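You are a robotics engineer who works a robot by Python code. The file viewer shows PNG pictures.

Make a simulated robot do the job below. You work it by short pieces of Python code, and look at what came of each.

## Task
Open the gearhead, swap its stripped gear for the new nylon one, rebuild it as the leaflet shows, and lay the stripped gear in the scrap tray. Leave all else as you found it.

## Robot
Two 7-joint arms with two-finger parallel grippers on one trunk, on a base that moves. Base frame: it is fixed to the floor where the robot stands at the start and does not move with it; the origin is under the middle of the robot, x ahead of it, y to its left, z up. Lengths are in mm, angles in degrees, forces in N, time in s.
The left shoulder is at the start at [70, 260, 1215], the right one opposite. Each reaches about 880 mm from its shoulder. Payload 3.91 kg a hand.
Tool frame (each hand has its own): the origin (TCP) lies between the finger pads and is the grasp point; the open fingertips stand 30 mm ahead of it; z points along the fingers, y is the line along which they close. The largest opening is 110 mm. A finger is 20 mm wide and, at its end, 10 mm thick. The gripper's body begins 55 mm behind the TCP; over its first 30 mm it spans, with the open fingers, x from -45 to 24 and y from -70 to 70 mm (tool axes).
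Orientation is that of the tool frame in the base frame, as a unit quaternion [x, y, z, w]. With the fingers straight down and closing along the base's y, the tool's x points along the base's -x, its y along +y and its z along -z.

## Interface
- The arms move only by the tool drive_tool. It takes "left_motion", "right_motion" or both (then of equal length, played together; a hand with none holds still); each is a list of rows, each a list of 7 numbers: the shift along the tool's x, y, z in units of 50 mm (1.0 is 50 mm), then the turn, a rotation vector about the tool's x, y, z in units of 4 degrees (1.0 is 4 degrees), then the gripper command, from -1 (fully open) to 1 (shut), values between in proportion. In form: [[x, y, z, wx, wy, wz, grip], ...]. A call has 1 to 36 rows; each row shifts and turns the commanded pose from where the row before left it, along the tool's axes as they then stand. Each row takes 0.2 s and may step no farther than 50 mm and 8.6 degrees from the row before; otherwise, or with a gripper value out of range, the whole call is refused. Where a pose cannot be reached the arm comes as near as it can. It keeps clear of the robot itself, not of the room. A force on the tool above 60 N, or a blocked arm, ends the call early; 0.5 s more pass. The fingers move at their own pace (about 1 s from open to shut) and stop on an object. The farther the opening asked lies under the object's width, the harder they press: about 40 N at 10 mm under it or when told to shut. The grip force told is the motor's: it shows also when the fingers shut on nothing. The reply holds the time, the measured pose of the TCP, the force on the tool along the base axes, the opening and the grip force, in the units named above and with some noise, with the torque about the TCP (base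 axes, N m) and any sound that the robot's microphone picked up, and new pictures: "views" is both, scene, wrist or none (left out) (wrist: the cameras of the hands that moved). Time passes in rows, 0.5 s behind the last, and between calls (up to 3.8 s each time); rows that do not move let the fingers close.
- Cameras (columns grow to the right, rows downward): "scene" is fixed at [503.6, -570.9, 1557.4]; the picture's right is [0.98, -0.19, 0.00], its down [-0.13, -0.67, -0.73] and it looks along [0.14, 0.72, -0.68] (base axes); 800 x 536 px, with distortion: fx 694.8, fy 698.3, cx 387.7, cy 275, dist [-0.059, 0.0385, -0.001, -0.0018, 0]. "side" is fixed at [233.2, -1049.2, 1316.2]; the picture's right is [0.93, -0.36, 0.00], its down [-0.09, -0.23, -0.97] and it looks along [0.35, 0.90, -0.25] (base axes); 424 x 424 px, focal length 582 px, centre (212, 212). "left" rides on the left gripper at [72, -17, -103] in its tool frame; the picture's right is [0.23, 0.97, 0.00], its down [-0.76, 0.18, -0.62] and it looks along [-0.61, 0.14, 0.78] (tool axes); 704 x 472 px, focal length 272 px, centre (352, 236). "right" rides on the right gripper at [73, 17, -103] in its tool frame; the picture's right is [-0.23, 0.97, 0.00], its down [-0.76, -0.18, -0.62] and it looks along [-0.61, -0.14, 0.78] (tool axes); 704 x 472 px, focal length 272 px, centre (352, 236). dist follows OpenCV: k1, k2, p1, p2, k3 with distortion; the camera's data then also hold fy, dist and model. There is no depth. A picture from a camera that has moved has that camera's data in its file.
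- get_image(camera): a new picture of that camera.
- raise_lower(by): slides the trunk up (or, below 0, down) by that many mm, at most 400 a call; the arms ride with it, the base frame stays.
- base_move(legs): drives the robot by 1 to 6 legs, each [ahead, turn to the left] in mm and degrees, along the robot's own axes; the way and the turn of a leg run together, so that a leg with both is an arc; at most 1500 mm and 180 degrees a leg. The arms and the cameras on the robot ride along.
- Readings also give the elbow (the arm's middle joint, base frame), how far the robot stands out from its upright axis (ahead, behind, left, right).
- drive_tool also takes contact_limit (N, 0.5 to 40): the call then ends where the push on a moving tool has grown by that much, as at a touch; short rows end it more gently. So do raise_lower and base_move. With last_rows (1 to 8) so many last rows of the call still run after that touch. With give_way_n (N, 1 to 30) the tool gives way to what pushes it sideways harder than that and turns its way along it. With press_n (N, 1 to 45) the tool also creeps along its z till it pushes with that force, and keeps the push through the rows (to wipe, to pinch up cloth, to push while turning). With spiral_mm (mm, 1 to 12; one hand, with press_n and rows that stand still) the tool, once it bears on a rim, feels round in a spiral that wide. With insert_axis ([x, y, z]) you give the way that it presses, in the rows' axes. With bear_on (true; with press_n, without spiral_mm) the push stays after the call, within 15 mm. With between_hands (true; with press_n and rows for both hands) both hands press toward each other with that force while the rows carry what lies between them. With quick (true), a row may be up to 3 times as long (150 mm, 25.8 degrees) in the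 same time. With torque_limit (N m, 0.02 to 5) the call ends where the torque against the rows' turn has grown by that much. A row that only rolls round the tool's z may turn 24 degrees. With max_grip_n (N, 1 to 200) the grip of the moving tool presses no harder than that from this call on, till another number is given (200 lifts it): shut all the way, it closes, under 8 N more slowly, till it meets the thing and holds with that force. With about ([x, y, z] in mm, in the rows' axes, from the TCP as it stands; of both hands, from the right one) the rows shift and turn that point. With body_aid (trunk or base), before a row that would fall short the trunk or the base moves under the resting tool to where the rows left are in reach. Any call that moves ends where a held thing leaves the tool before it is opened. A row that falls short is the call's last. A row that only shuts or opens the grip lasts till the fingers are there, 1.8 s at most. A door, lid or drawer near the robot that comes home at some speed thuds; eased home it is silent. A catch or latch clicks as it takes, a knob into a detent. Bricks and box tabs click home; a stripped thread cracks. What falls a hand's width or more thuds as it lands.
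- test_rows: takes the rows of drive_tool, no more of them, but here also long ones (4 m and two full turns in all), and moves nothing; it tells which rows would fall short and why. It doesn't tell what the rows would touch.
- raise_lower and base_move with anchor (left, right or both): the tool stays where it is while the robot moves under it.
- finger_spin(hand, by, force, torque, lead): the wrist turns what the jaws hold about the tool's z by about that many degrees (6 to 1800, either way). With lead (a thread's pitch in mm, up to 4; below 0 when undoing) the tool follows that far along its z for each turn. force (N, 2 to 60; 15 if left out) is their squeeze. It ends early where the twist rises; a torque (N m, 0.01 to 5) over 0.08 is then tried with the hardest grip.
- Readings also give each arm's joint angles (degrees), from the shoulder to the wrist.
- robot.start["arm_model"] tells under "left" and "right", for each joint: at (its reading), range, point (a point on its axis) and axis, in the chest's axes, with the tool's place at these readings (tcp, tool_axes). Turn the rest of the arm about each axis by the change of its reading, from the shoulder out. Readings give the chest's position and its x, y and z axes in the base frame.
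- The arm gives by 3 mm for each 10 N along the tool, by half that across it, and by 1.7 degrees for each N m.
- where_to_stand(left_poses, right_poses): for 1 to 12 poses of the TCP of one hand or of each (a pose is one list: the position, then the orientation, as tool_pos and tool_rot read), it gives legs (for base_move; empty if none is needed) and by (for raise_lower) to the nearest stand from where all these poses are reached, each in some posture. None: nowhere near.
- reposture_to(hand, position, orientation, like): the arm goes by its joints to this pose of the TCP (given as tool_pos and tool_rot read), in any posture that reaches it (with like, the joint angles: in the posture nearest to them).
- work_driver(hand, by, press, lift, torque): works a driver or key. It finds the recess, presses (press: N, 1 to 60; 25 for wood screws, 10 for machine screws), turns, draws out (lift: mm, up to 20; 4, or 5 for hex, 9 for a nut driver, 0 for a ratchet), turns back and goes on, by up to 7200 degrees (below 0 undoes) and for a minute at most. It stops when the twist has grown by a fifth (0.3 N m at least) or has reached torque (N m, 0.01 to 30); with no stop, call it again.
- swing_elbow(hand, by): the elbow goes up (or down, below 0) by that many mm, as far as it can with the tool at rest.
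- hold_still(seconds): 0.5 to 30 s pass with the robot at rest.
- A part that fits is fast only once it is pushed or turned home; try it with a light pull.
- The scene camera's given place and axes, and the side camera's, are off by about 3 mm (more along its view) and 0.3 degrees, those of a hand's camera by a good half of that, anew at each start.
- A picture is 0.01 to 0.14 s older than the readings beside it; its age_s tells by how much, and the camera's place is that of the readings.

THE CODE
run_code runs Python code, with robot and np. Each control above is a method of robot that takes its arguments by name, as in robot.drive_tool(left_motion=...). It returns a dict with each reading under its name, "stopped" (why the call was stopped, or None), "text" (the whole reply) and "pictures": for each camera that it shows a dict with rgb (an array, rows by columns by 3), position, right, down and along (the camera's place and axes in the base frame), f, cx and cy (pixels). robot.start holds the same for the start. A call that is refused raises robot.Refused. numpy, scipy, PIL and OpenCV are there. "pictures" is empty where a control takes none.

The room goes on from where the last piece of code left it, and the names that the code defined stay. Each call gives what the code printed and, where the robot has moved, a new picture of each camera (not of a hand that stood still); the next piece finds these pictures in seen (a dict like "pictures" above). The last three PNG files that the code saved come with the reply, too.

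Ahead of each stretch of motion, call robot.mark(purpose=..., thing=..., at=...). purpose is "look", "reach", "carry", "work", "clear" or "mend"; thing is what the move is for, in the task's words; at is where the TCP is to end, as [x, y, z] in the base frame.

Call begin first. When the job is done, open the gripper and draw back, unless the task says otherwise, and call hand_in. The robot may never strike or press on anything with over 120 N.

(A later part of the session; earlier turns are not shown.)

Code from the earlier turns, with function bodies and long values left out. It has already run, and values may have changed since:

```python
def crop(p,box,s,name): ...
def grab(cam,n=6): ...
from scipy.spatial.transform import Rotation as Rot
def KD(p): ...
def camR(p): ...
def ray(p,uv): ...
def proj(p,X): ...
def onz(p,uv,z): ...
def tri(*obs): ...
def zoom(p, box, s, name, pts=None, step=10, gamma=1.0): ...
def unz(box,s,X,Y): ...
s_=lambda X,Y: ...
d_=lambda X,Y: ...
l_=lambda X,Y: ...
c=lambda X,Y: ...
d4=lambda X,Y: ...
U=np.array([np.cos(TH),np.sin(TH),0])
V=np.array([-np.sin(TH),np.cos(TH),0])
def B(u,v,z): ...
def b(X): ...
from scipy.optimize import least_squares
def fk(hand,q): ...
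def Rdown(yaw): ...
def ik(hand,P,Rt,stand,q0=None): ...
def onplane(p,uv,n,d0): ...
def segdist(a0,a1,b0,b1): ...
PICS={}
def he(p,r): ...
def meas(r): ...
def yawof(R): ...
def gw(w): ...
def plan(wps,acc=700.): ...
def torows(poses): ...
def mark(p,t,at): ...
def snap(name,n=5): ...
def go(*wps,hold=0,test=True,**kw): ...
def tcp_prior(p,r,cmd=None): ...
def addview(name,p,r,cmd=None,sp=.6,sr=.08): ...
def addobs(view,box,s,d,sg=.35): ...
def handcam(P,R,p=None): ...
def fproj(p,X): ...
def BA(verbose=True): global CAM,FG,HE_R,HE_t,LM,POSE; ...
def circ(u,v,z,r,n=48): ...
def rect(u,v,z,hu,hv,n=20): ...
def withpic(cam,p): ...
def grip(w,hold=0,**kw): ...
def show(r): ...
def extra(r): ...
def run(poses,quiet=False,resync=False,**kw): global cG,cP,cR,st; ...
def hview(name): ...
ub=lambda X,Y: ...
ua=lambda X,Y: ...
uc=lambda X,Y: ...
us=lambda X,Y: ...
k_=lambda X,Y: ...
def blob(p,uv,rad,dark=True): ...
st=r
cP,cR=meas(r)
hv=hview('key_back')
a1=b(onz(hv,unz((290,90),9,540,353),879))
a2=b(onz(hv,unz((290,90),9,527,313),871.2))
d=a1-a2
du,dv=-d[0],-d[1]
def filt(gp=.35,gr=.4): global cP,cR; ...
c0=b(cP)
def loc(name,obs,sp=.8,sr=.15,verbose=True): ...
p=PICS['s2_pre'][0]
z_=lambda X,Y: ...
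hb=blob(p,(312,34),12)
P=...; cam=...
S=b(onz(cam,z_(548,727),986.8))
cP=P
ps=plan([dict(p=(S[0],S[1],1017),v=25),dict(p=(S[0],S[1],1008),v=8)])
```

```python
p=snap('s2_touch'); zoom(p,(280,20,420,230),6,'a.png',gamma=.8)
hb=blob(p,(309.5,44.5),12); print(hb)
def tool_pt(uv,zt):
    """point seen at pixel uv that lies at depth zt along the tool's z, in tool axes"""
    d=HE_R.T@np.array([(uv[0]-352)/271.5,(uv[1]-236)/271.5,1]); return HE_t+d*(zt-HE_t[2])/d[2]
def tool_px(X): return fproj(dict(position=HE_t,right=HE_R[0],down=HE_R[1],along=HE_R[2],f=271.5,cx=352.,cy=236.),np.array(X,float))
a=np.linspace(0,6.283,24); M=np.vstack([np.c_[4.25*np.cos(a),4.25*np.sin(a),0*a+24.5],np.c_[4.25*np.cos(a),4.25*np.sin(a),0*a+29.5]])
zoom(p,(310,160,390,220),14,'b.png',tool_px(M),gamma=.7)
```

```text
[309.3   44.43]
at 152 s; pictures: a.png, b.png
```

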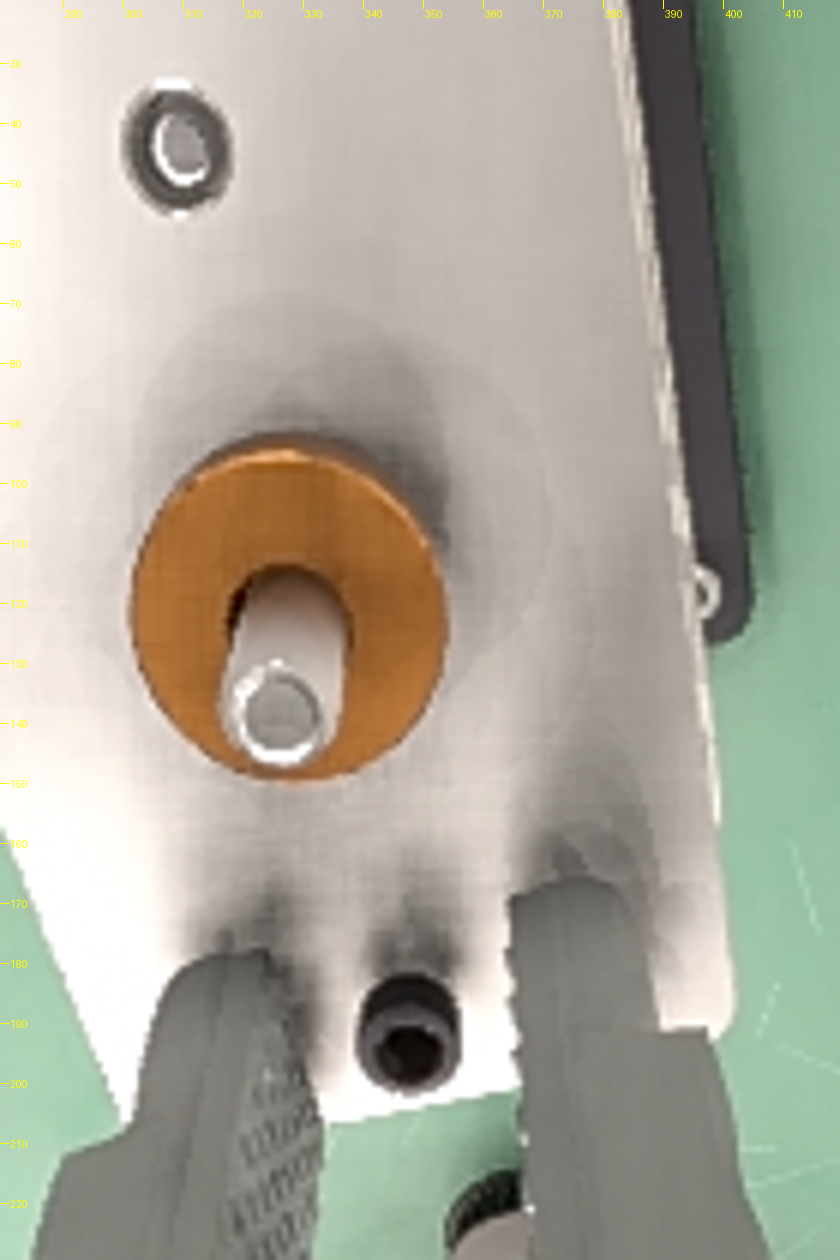

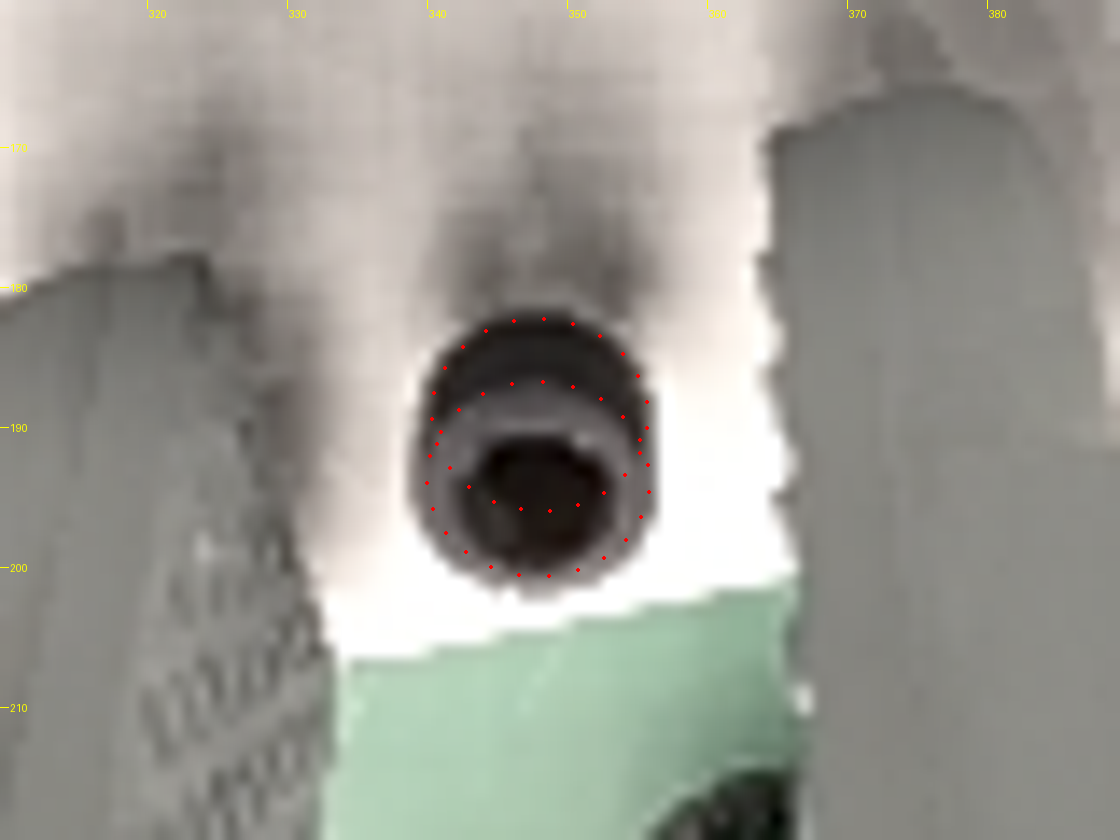

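```python
mark('work','cover screw',(-0.8,-75.6,1017))
c0=b(cP)
r=run([(cP+[0,0,.6],cR,gw(16))])
r=robot.finger_spin(hand='right',by=-1800,lead=-0.8); st=r; show(r); extra(r)
cP,cR=meas(r); cG=gw(r['right_width']) if r['right_grip_force']<3 else 1.0
p=snap('s2_spin'); zoom(p,(280,120,420,230),8,'a.png',gamma=.8)
zoom(grab('side',4),(225,205,285,260),14,'b.png',gamma=.8)
```

```text
t=153.0 stop=None uvz [  -1.34  -73.64 1013.8 ] yaw -0.2 tilt [0.41 0.  ] F [ 0.06 -0.13  0.3 ] M [0.   0.   0.01] w 16.0 g 0.1 q [  90.   41. -119.  132.  -68.  -19.  -68.]
   rows 1 meas-cmd [-0.42  2.1   0.4 ] rot [ 0.   -0.41 -0.16] cmd [  -0.92  -75.75 1013.4 ]
t=217.4 stop=None uvz [  -0.55  -74.92 1013.8 ] yaw 80.8 tilt [-0.38  0.34] F [ 0.21 -0.23  0.05] M [0.01 0.04 0.02] w 15.9 g 0.1 q [  77.   45.  -97.  132.  -84.  -18. -150.]
   TEXT ['fingers rolled: -980.0', 'strokes: 6']
at 217 s; pictures: scene, right, side, a.png, b.png
```

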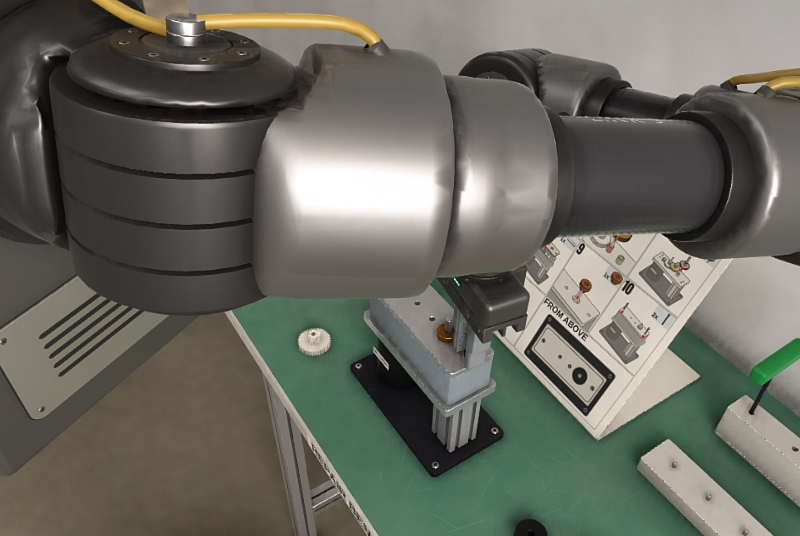

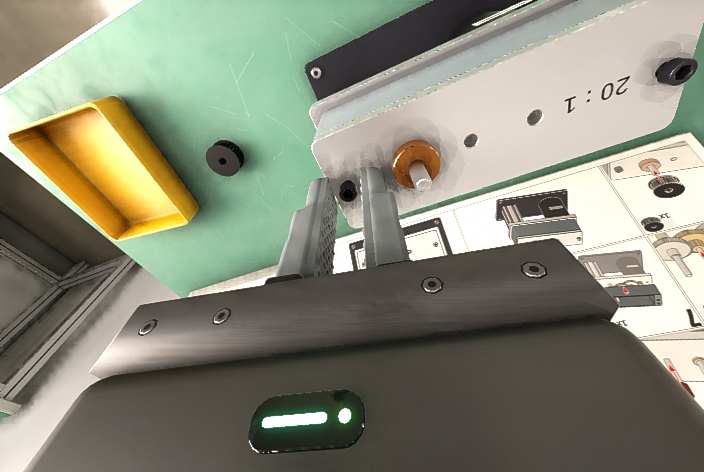

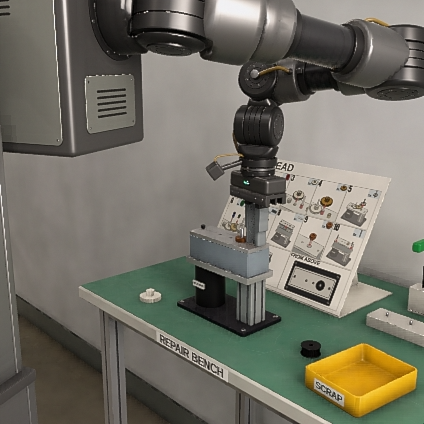

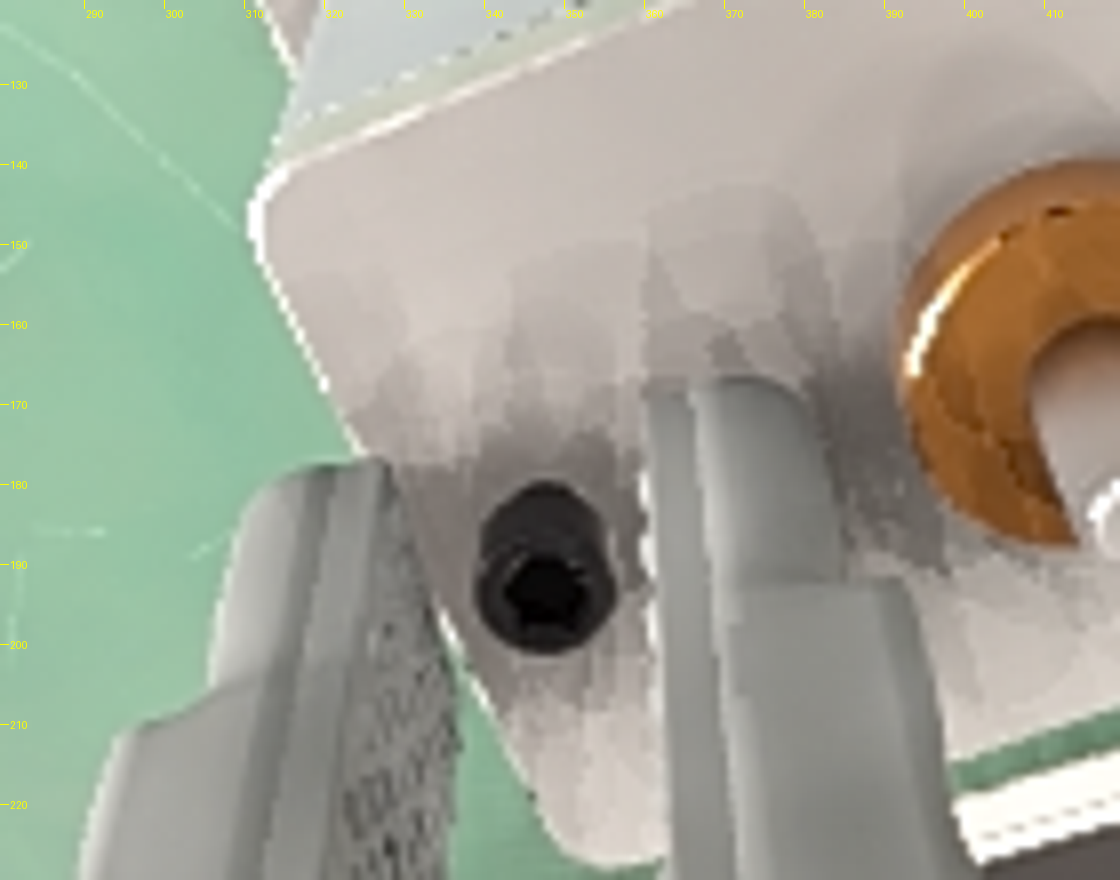

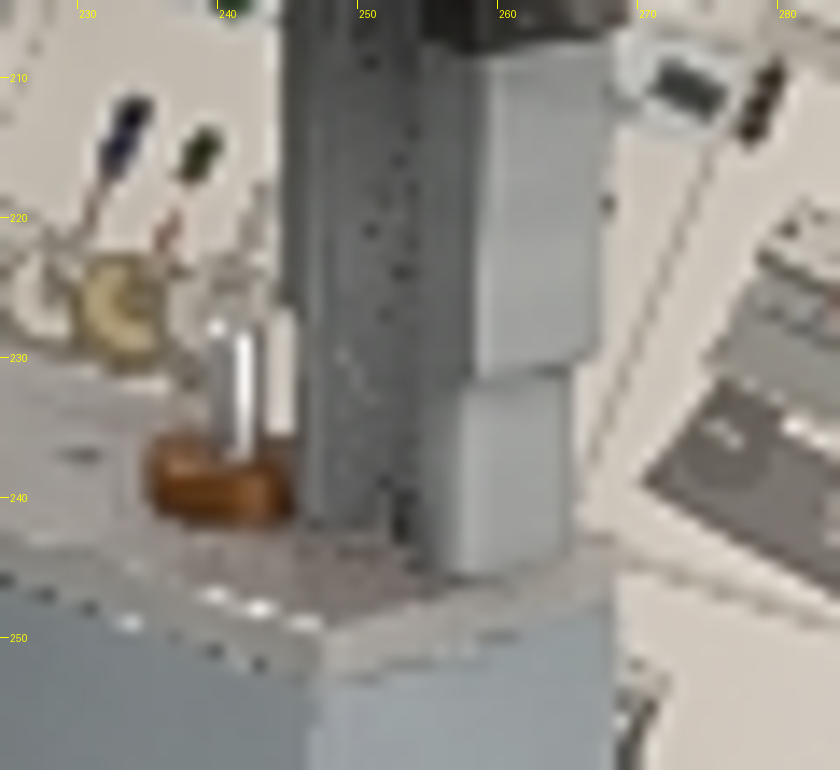

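```python
import time; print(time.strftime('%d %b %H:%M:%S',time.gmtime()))
def spin(by,**kw):
    global st,cP,cR,cG
    r=robot.finger_spin(hand='right',by=by,**kw); st=r; show(r); extra(r)
    cP,cR=meas(r); cG=gw(r['right_width']) if r['right_grip_force']<3 else 1.0
    return r
r=spin(-1800,lead=-0.8)
p=snap('s2_spin2'); zoom(p,(280,120,420,230),8,'a.png',gamma=.8)
zoom(grab('side',4),(225,205,285,260),14,'b.png',gamma=.8)
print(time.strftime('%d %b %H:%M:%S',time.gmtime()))
```

```text
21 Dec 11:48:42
t=245.1 stop=it has come off its thread and is still held uvz [  -0.94  -74.55 1021.2 ] yaw 81.2 tilt [-0.64 -0.18] F [-0.15  0.17 -0.7 ] M [-0.02 -0.   -0.01] w 8.8 g 14.3 q [  82.   44. -103.  132.  -80.  -17. -150.]
   TEXT ['fingers rolled: -360.0', 'strokes: 3']
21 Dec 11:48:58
at 245 s; pictures: scene, right, side, a.png, b.png
```

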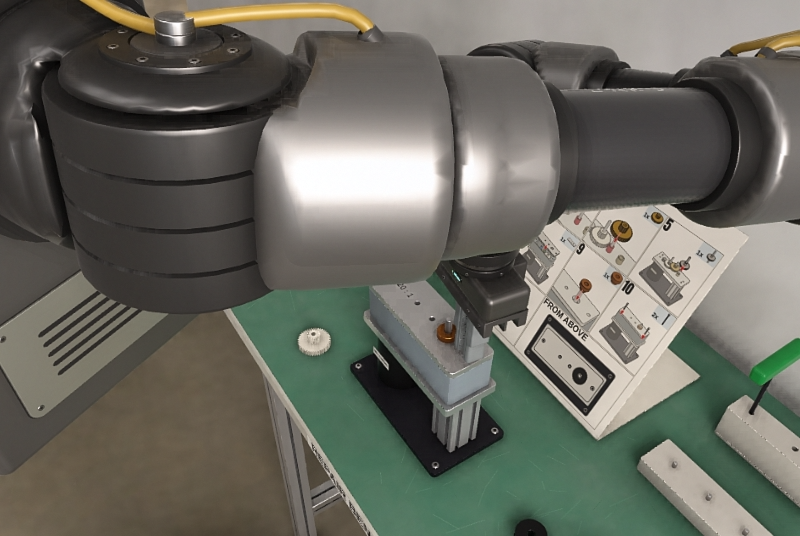

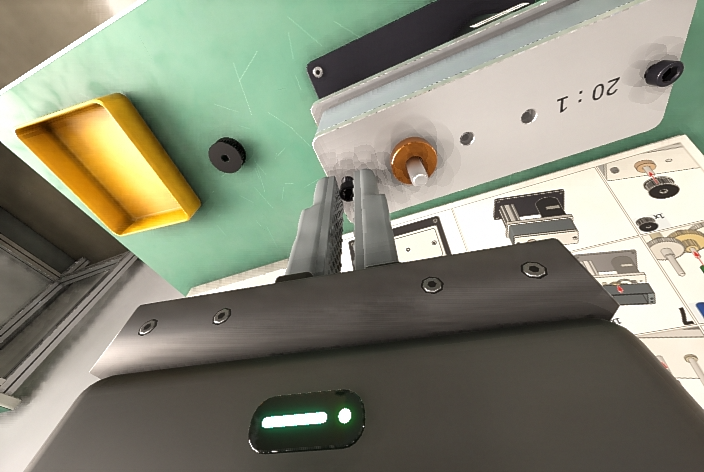

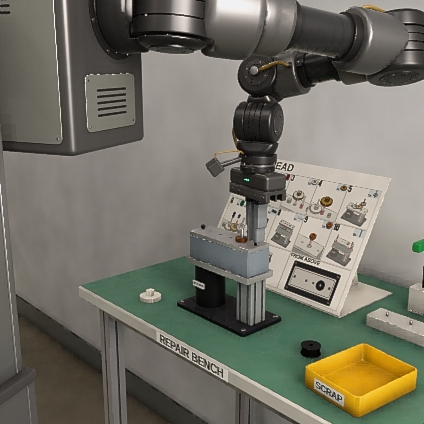

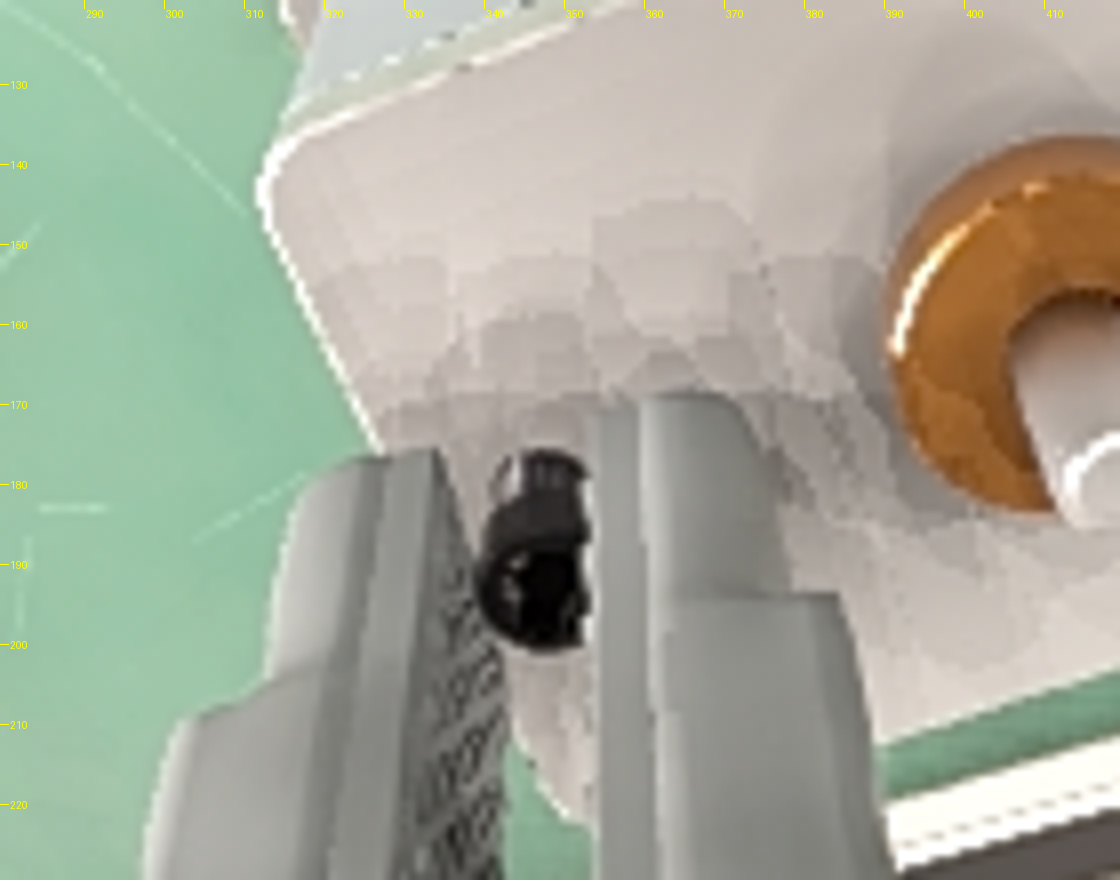

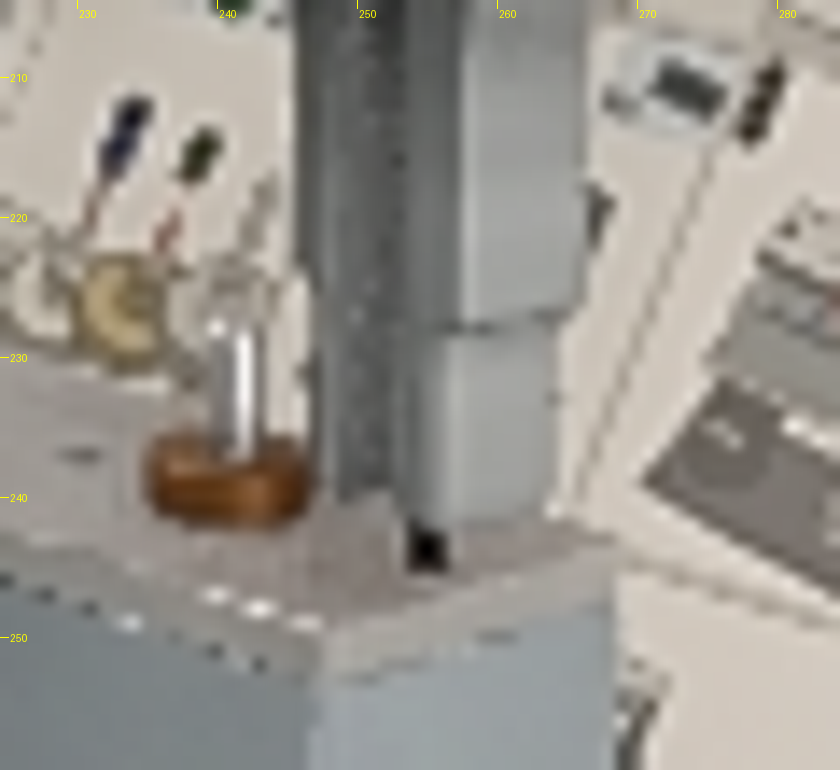

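```python
mark('carry','cover screw',(298.2,-321.3,915))
c0=b(cP)
r=go(dict(p=(c0[0],c0[1],1073),v=70,keep=True,w=0),dict(p=(c0[0],c0[1],1095),keep=True,r=20),dict(p=(298.2,-321.3,1075),yaw=0,r=60),dict(p=(298.2,-321.3,968),v=140))
p=snap('s2_hole'); zoom(p,(290,110,410,220),10,'a.png',gamma=.8)
zoom(grab('scene',4),(740,380,800,470),10,'b.png',gamma=.8)
```

```text
t=249.3 stop=None uvz [ 298.14 -324.36  966.8 ] yaw -0.1 tilt [0.19 0.13] F [ 0.27  0.97 -0.1 ] M [ 0.01  0.03 -0.01] w 8.8 g 13.9 q [  82.   50. -121.   46.  -58.   21. -153.]
   rows 19 meas-cmd [-0.06 -3.06 -1.2 ] rot [ 0.13 -0.19 -0.11] cmd [ 298.2 -321.3  968. ]
at 249 s; pictures: scene, right, side, a.png, b.png
```

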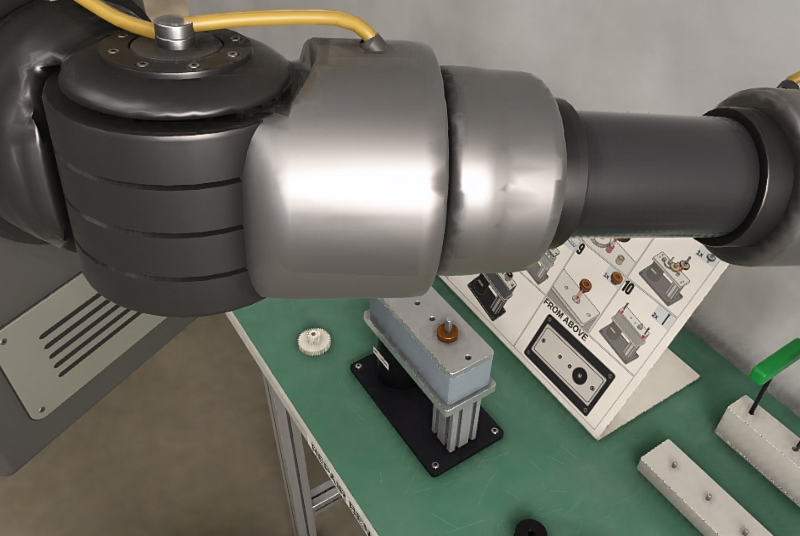

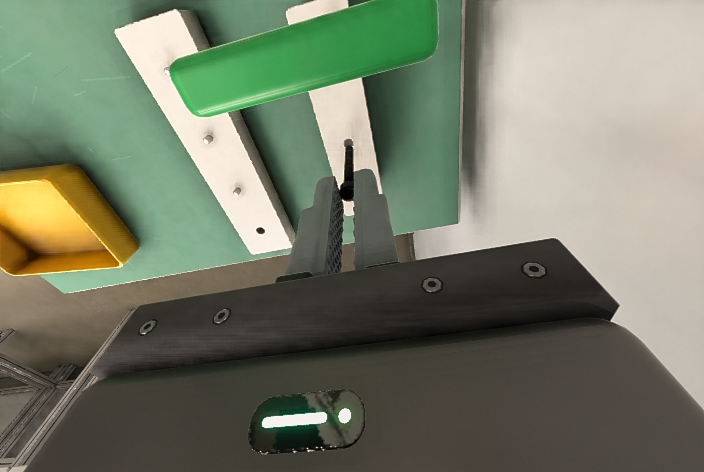

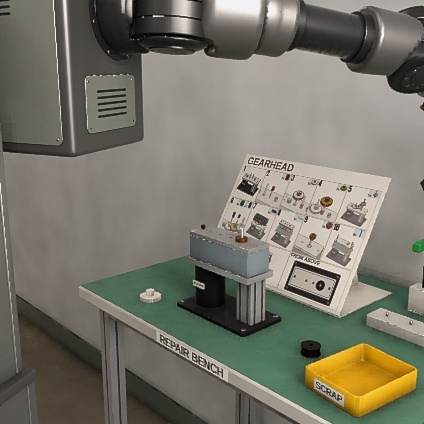

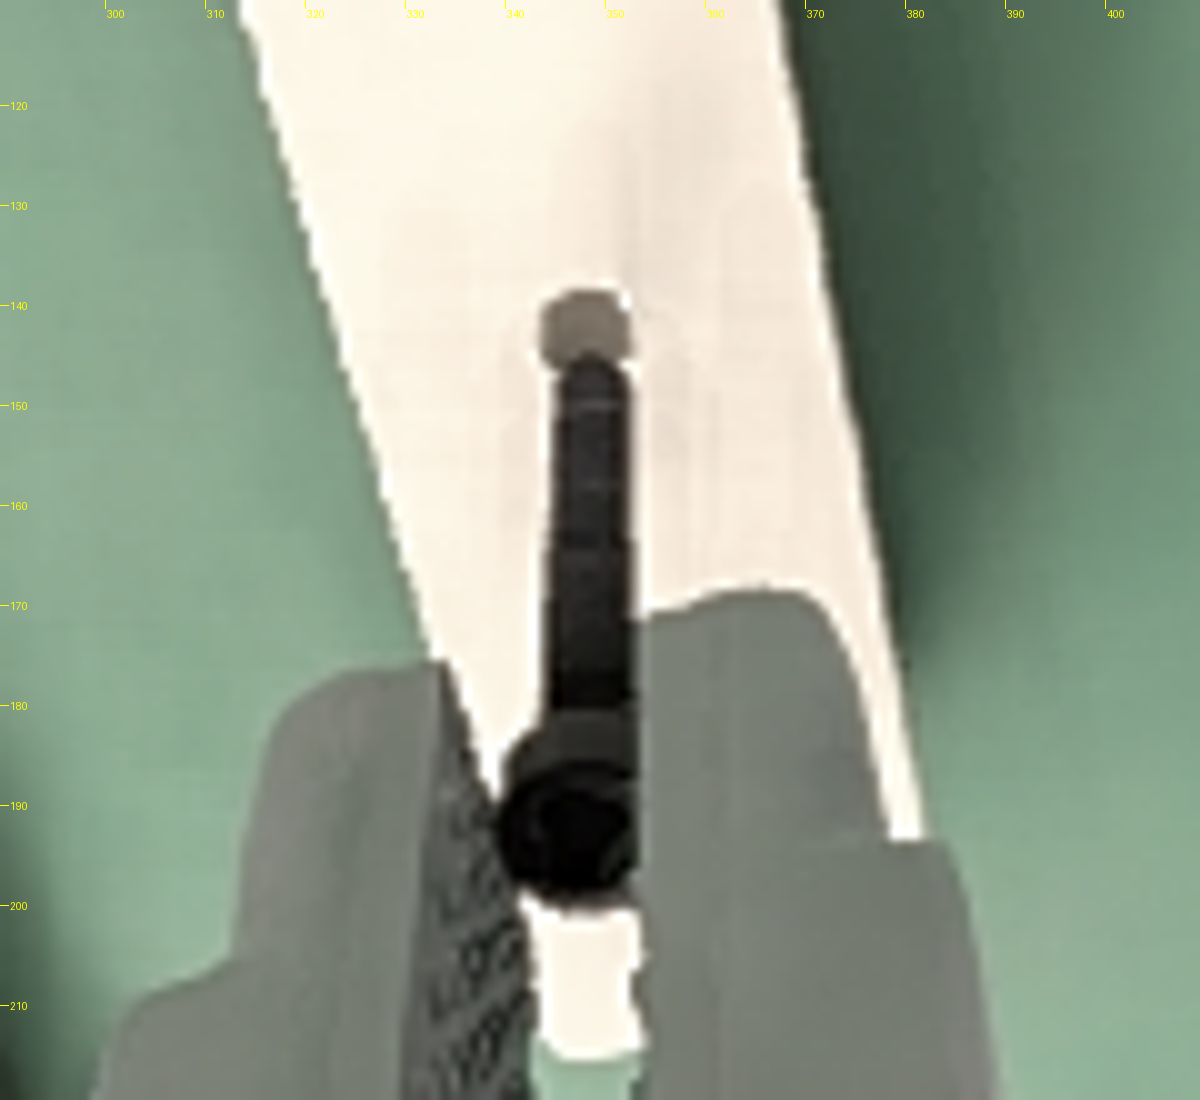

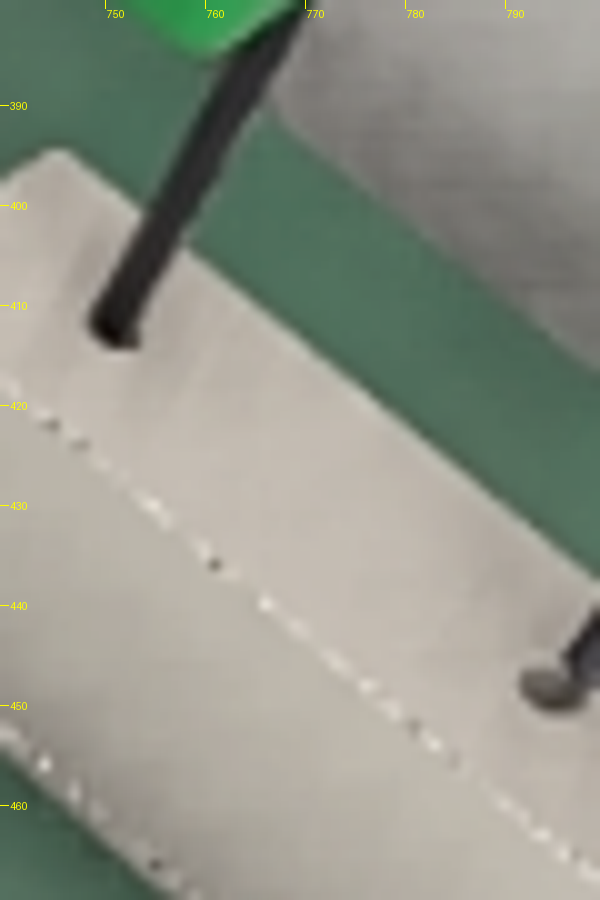

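```python
z_=lambda X,Y:unz((290,110),10,X,Y); y_=lambda X,Y:unz((740,380),10,X,Y)
p=PICS['s2_hole'][0]; rh=blob(p,(260,231),8)
P,R,cam=loc('s2_hole',[(LM['sh1'],z_(586,332),.25),(LM['rhole'],rh,.6)])
off=fproj(CAM['SC'],LM['sh1'])[0]-np.array(y_(553,689)); print(off)
X,e=tri((cam,z_(592,386)),(CAM['SC'],np.array(y_(592,660))+off)); print('tip',b(X),e,'hole',b(LM['sh1']),'tip in tool',R.T@(X-P))
for zt in (85,87,89): print(zt,tool_pt(z_(592,386),zt))
print('head top',tool_pt(z_(578,836),25.5))
```

```text
loc [ 297.87 -323.74  966.93] yaw -0.08 tilt [0.25 0.2 ] prior [ 297.59 -323.99  967.23] res [-0.  -0.   0.3 -0.3]
[-0.64 -0.6 ]
tip [ 298.34 -322.65  878.84] [array([0.1, 0.1]), array([-0.1, -0. ])] hole [ 298.11 -321.25  871.34] tip in tool [ 0.77  0.08 88.09]
85 [ 1.99  0.34 85.  ]
87 [ 1.26  0.15 87.  ]
89 [ 0.53 -0.04 89.  ]
head top [-0.03 -0.38 25.5 ]
at 249 s; pictures: none, as the robot has not moved
```

```python
cP=P; filt(0,.4); c0=b(cP); d=b(LM['sh1'])-b(X)
r=go(dict(p=(c0[0]+d[0],c0[1]+d[1],c0[2]-4),v=20),dict(p=(c0[0]+d[0],c0[1]+d[1],906),v=25),contact_limit=2.5)
p=snap('s2_in'); zoom(p,(290,110,410,220),8,'a.png',gamma=.8)
```

```text
t=252.5 stop=stopped in row 13 (right hand): the force on the tool changed by as much as was asked; the commanded pose now lies on the row's line, as far along as the tool got uvz [ 299.65 -320.76  913.7 ] yaw 0.0 tilt [0.19 0.13] F [-0.42 -0.26  0.  ] M [-0.01 -0.02 -0.01] w 8.8 g 14.4 q [  74.   44. -122.   34.  -52.   27. -153.]
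   rows 13 meas-cmd [2.   1.57 7.7 ] rot [ 0.13 -0.19  0.09] cmd [ 297.65 -322.33  913.7 ]
   TEXT ["stopped in row 13 (right hand): the force on the tool changed by as much as was asked; the commanded pose now lies on the row's line, as far along as the tool got"]
at 252 s; pictures: scene, right, side, a.png
```

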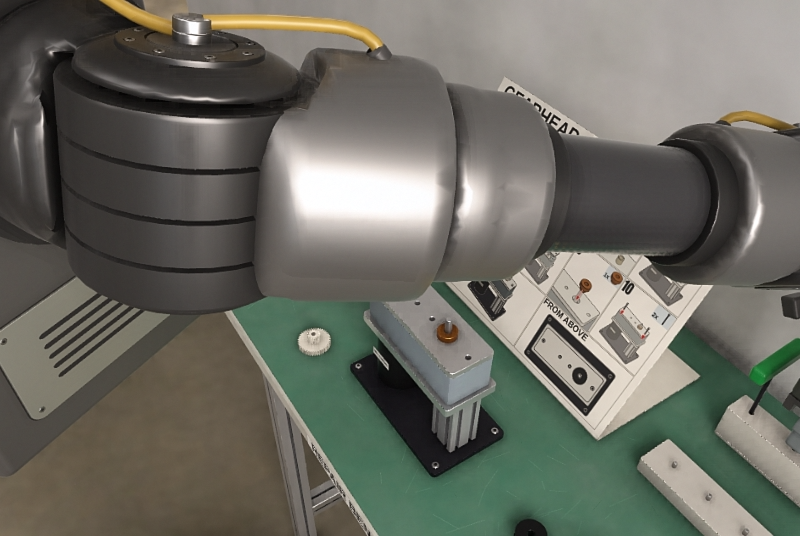

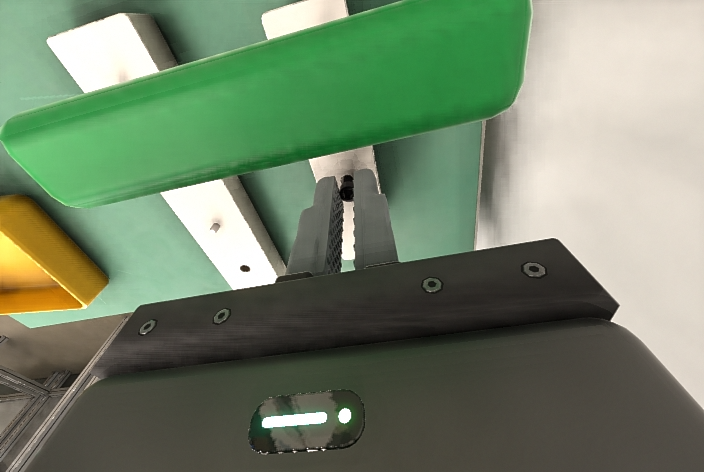

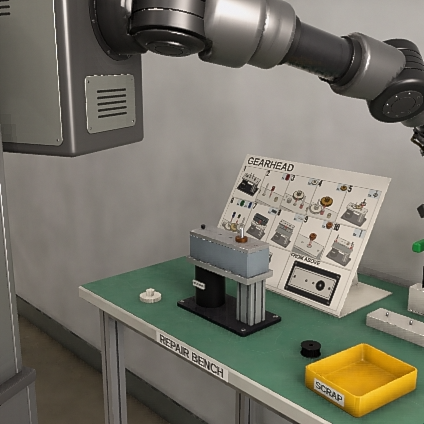

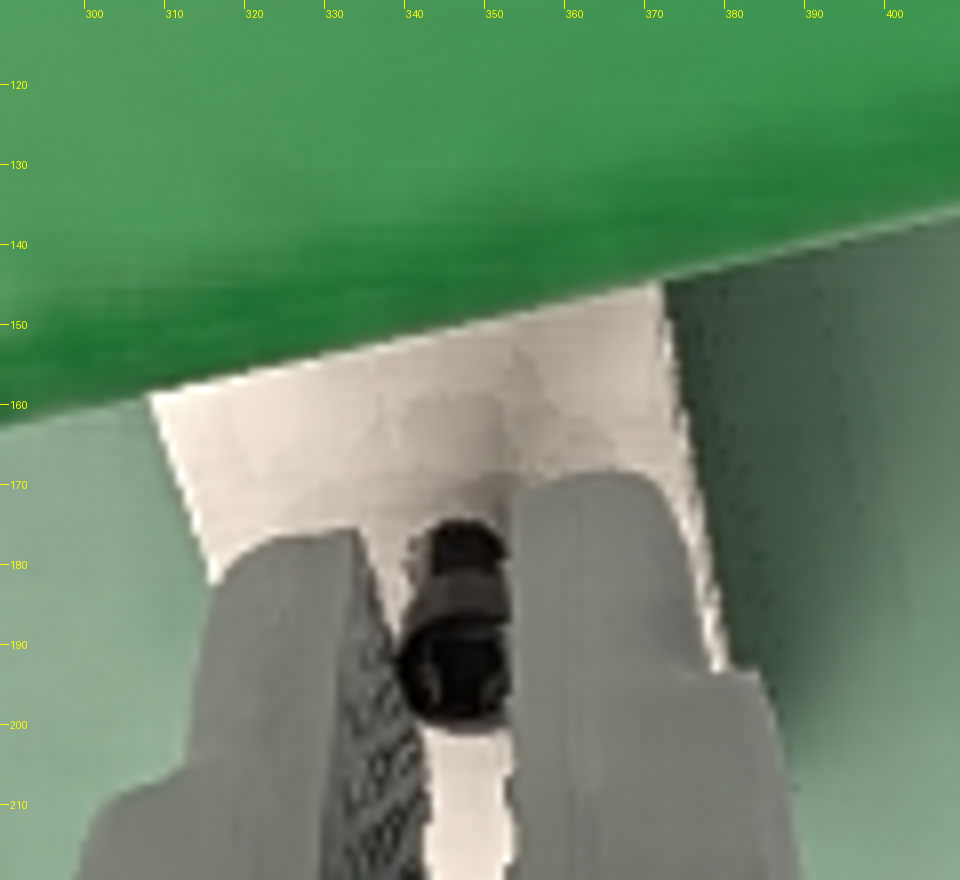

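```python
filt(.6,.4); SCR_A=b(cP); print(SCR_A)
mark('clear','cover screw',(299,-321,1000))
r=grip(18,quiet=True); p=snap('s2_rel')
mark('reach','cover screw',(-0.5,74.1,1014))
c0=b(cP)
r=go(dict(p=(c0[0],c0[1],1050),v=200,r=50),dict(p=(110,-200,1070),r=100),dict(p=(-0.5,74.1,1065),r=25),dict(p=(-0.5,74.1,1026),v=100))
p=snap('s1_pre'); zoom(p,(280,120,420,260),8,'a.png',gamma=.8)
zoom(PICS['s2_rel'][0],(290,140,410,220),8,'b.png',gamma=.8)
```

```text
[ 298.85 -321.39  913.7 ]
t=257.6 stop=None uvz [   0.21   75.69 1026.4 ] yaw 0.0 tilt [-0.35 -0.1 ] F [-0.46 -0.9  -0.3 ] M [ 0.02  0.02 -0.01] w 17.9 g 0.0 q [  92.   18. -114.  117.  -68.   -8.  -60.]
   rows 18 meas-cmd [0.71 1.59 0.4 ] rot [-0.1   0.35  0.06] cmd [  -0.5   74.1 1026. ]
at 258 s; pictures: scene, right, side, a.png, b.png
```

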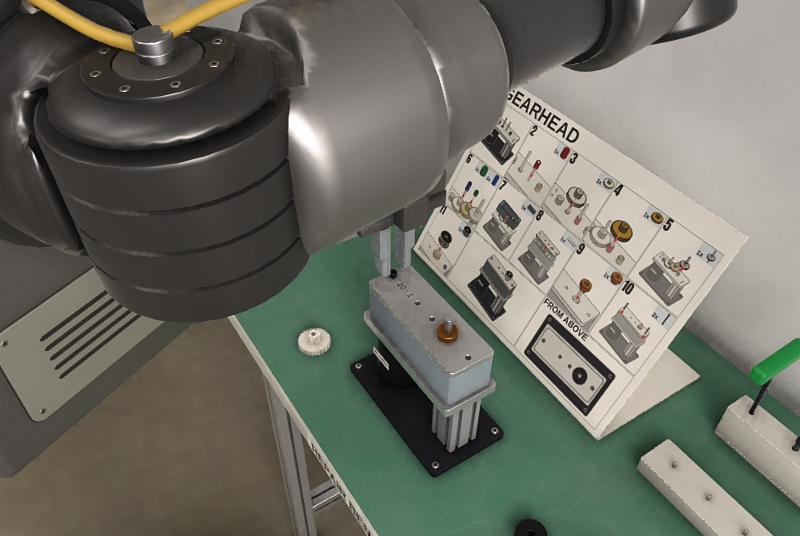

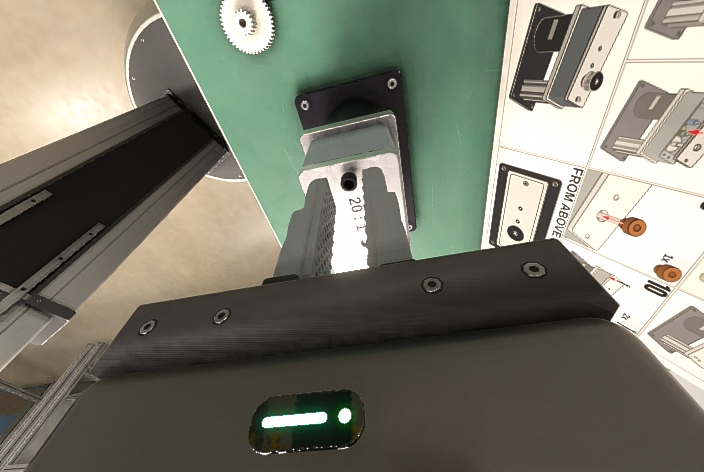

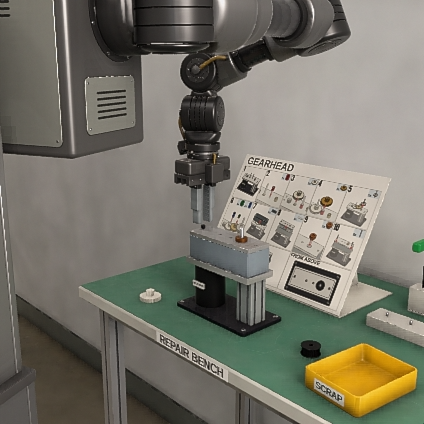

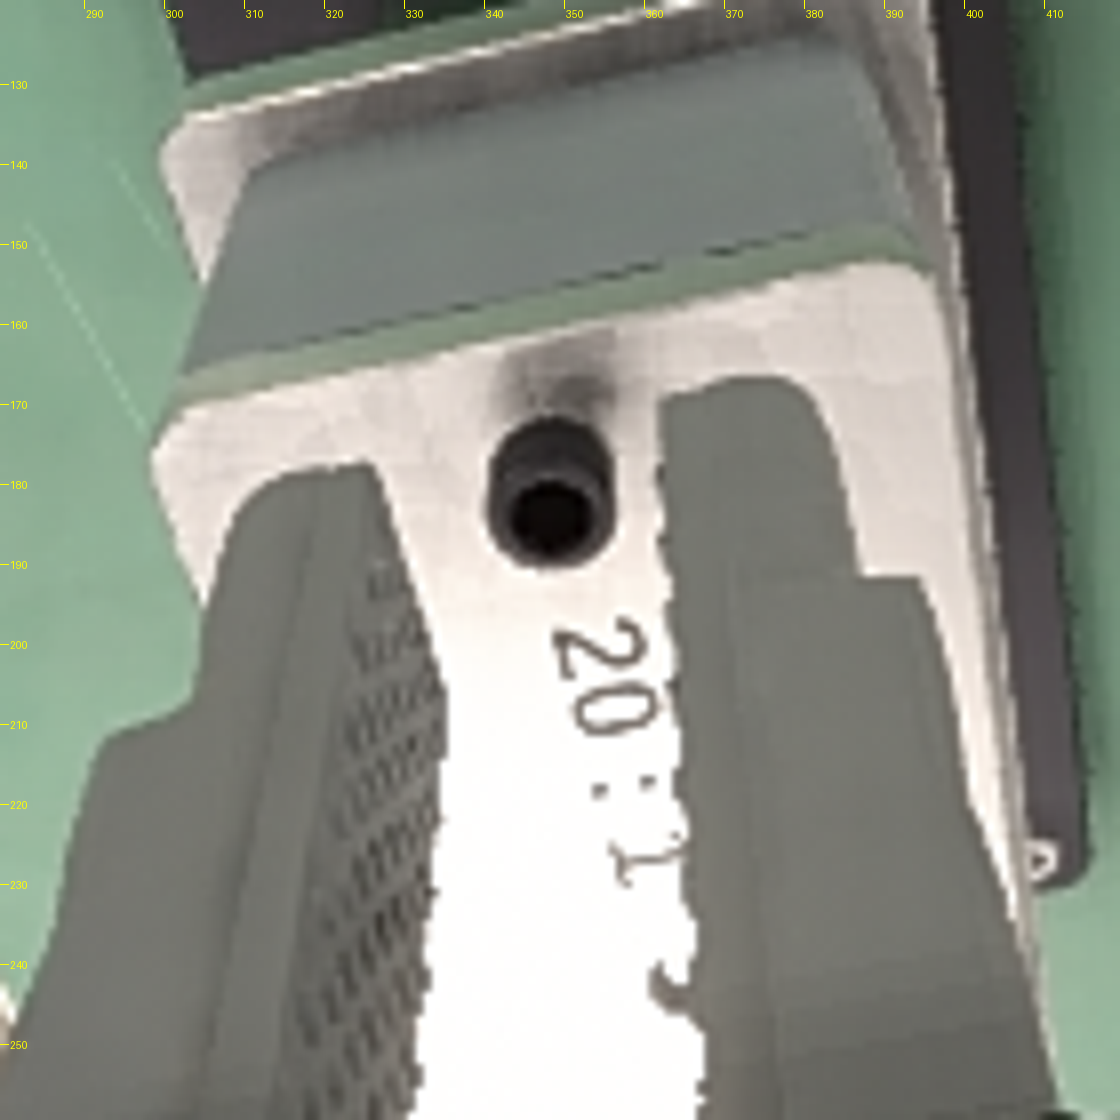

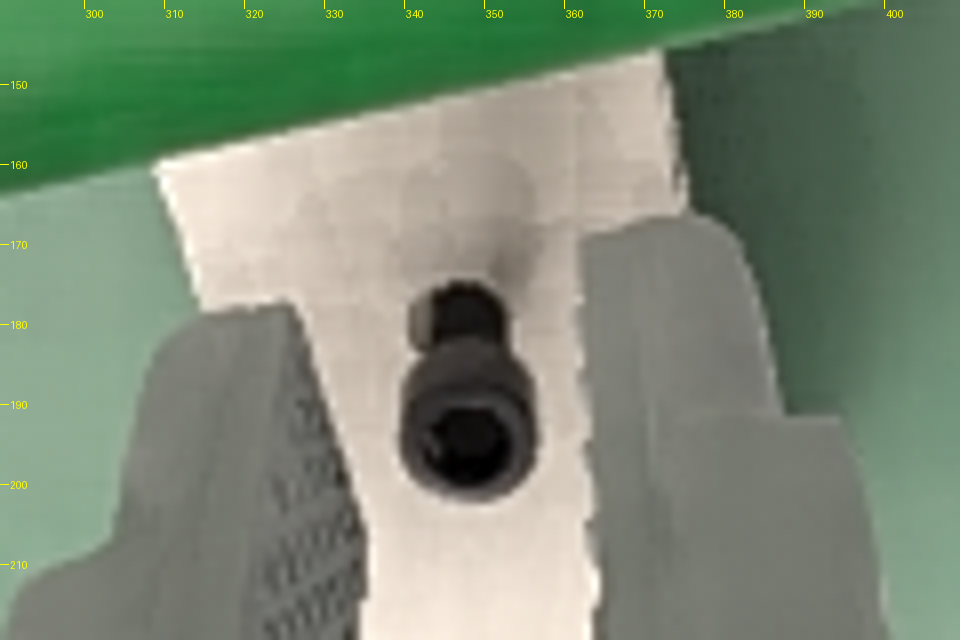

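```python
p=PICS['s1_pre'][0]; z_=lambda X,Y:unz((280,120),8,X,Y)
b1=blob(p,(305,105),3.2); g0=blob(p,(242,22),6); b4=blob(p,(392.5,83),3.2); print(b1,g0,b4)
P,R,cam=loc('s1_pre',[(LM['screw1']+[0,0,1.8],z_(551,515),.3),(LM['b1'],b1,.4),(LM['b3'],z_(1040,860),.5),(LM['gear'],g0,.5)])
S=b(onz(cam,z_(551,515),988.3)); print('screw',S,'b4',b(onz(cam,b4,829.6)))
cP=P; filt(0,.4)
mark('reach','cover screw',(S[0],S[1],1013))
r=go(dict(p=(S[0],S[1],1013.2),v=50))
p=snap('s1_low'); zoom(p,(310,160,390,220),14,'b.png',tool_px(M),gamma=.7)
```

```text
[304.26 105.39] [242.12  22.66] [391.71  83.4 ]
loc [  -0.05   75.3  1026.17] yaw 0.11 tilt [-0.38 -0.09] prior [   0.05   75.93 1026.51] res [ 0.  -0.   0.4  0.2 -0.3 -0.8 -0.3  0.5]
screw [ -0.47  74.12 988.3 ] b4 [ 43.95  89.28 829.6 ]
t=258.4 stop=None uvz [  -0.26   72.55 1014.6 ] yaw -0.1 tilt [-0.35 -0.1 ] F [ 0.26 -0.42 -0.1 ] M [-0.03 -0.01  0.01] w 17.9 g 0.1 q [  91.   18. -115.  116.  -67.   -9.  -61.]
   rows 2 meas-cmd [ 0.2  -1.57  1.4 ] rot [-0.1   0.35 -0.13] cmd [  -0.47   74.12 1013.2 ]
at 258 s; pictures: scene, right, side, b.png
```

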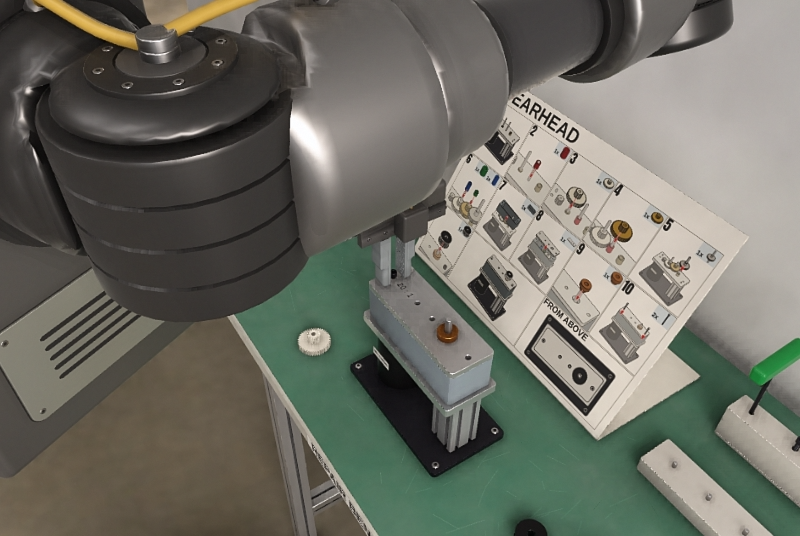

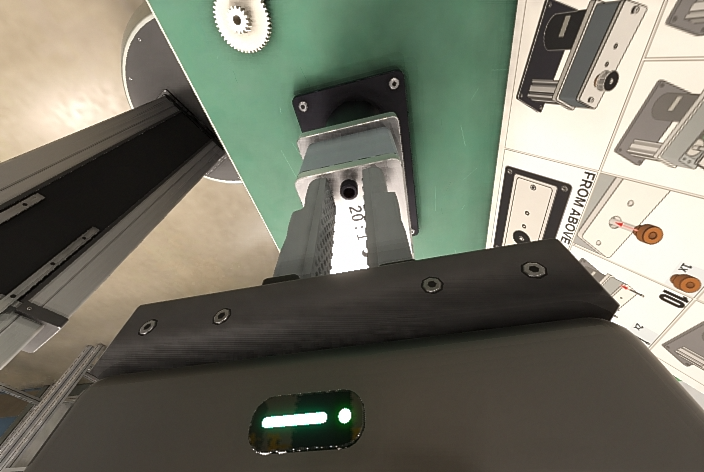

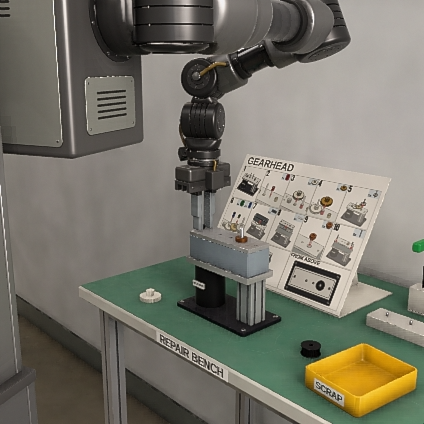

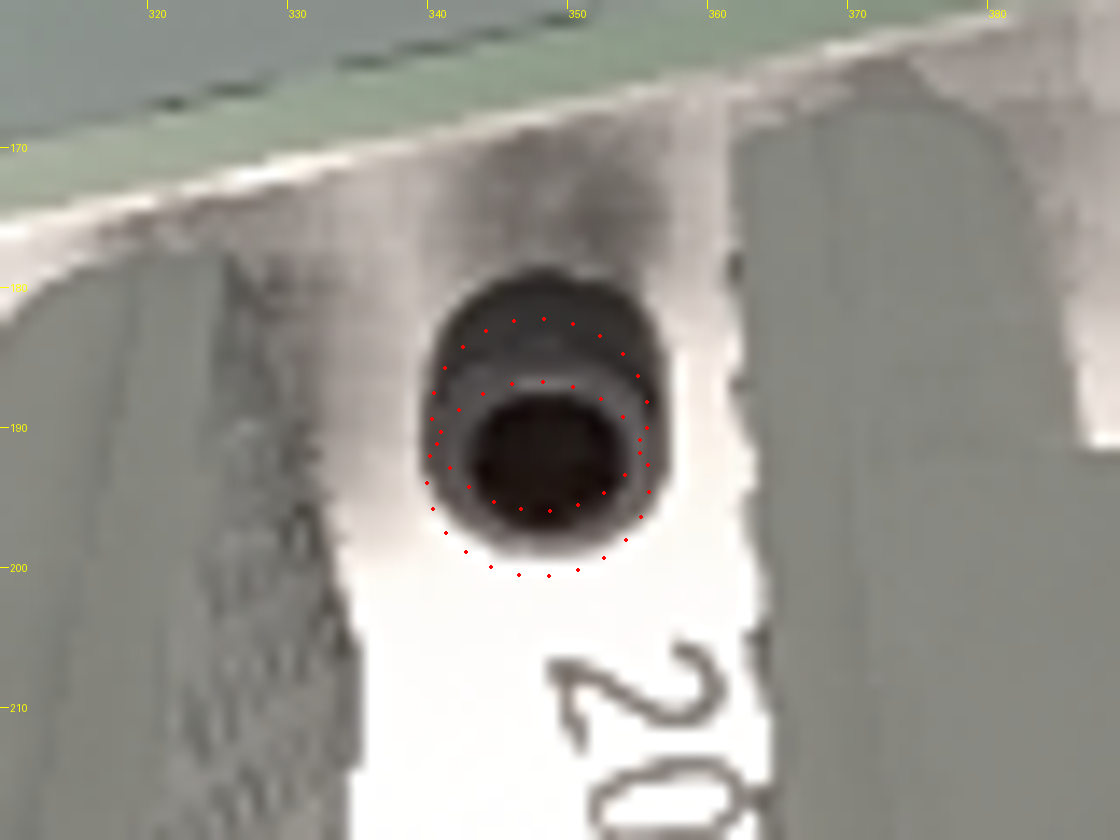

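```python
LM['b4']=B(44.1,89.3,829.6)
p=PICS['s1_low'][0]; z_=lambda X,Y:unz((310,160),14,X,Y)
b1=blob(p,(303,107),3.2); g0=blob(p,(237,20),6); b4=blob(p,(394,83),3.2); print(b1,g0,b4)
P,R,cam=loc('s1_low',[(LM['screw1']+[0,0,1.8],z_(547,458),.3),(LM['b1'],b1,.3),(LM['b4'],b4,.4),(LM['gear'],g0,.4)])
print(b(onz(cam,z_(547,458),988.3)))
```

```text
[302.39 106.42] [236.55  19.72] [393.77  83.48]
loc [  -0.77   73.54 1013.44] yaw 0.08 tilt [-0.35 -0.17] prior [  -0.12   72.74 1014.31] res [-0.1 -0.6  0.5  0.3 -0.1 -0.3 -0.6  0.6]
[ -0.47  74.01 988.3 ]
at 258 s; pictures: none, as the robot has not moved
```

```python
mark('work','cover screw',(-0.5,74.1,1020))
cP=P; r=run([(cP+U*.45+V*.55,cR,cG)],quiet=True)
r=spin(-1800,lead=-0.8)
p=snap('s1_spin'); zoom(p,(280,120,420,230),8,'a.png',gamma=.8)
```

```text
t=299.6 stop=it has come off its thread and is still held uvz [  -1.46   75.27 1020.1 ] yaw 90.6 tilt [-0.09  0.13] F [ 0.59  0.41 -0.7 ] M [ 0.02 -0.01 -0.03] w 8.9 g 21.8 q [  89.   19. -109.  116.  -72.  -10. -151.]
   TEXT ['fingers rolled: -630.0', 'strokes: 5']
at 300 s; pictures: scene, right, side, a.png
```

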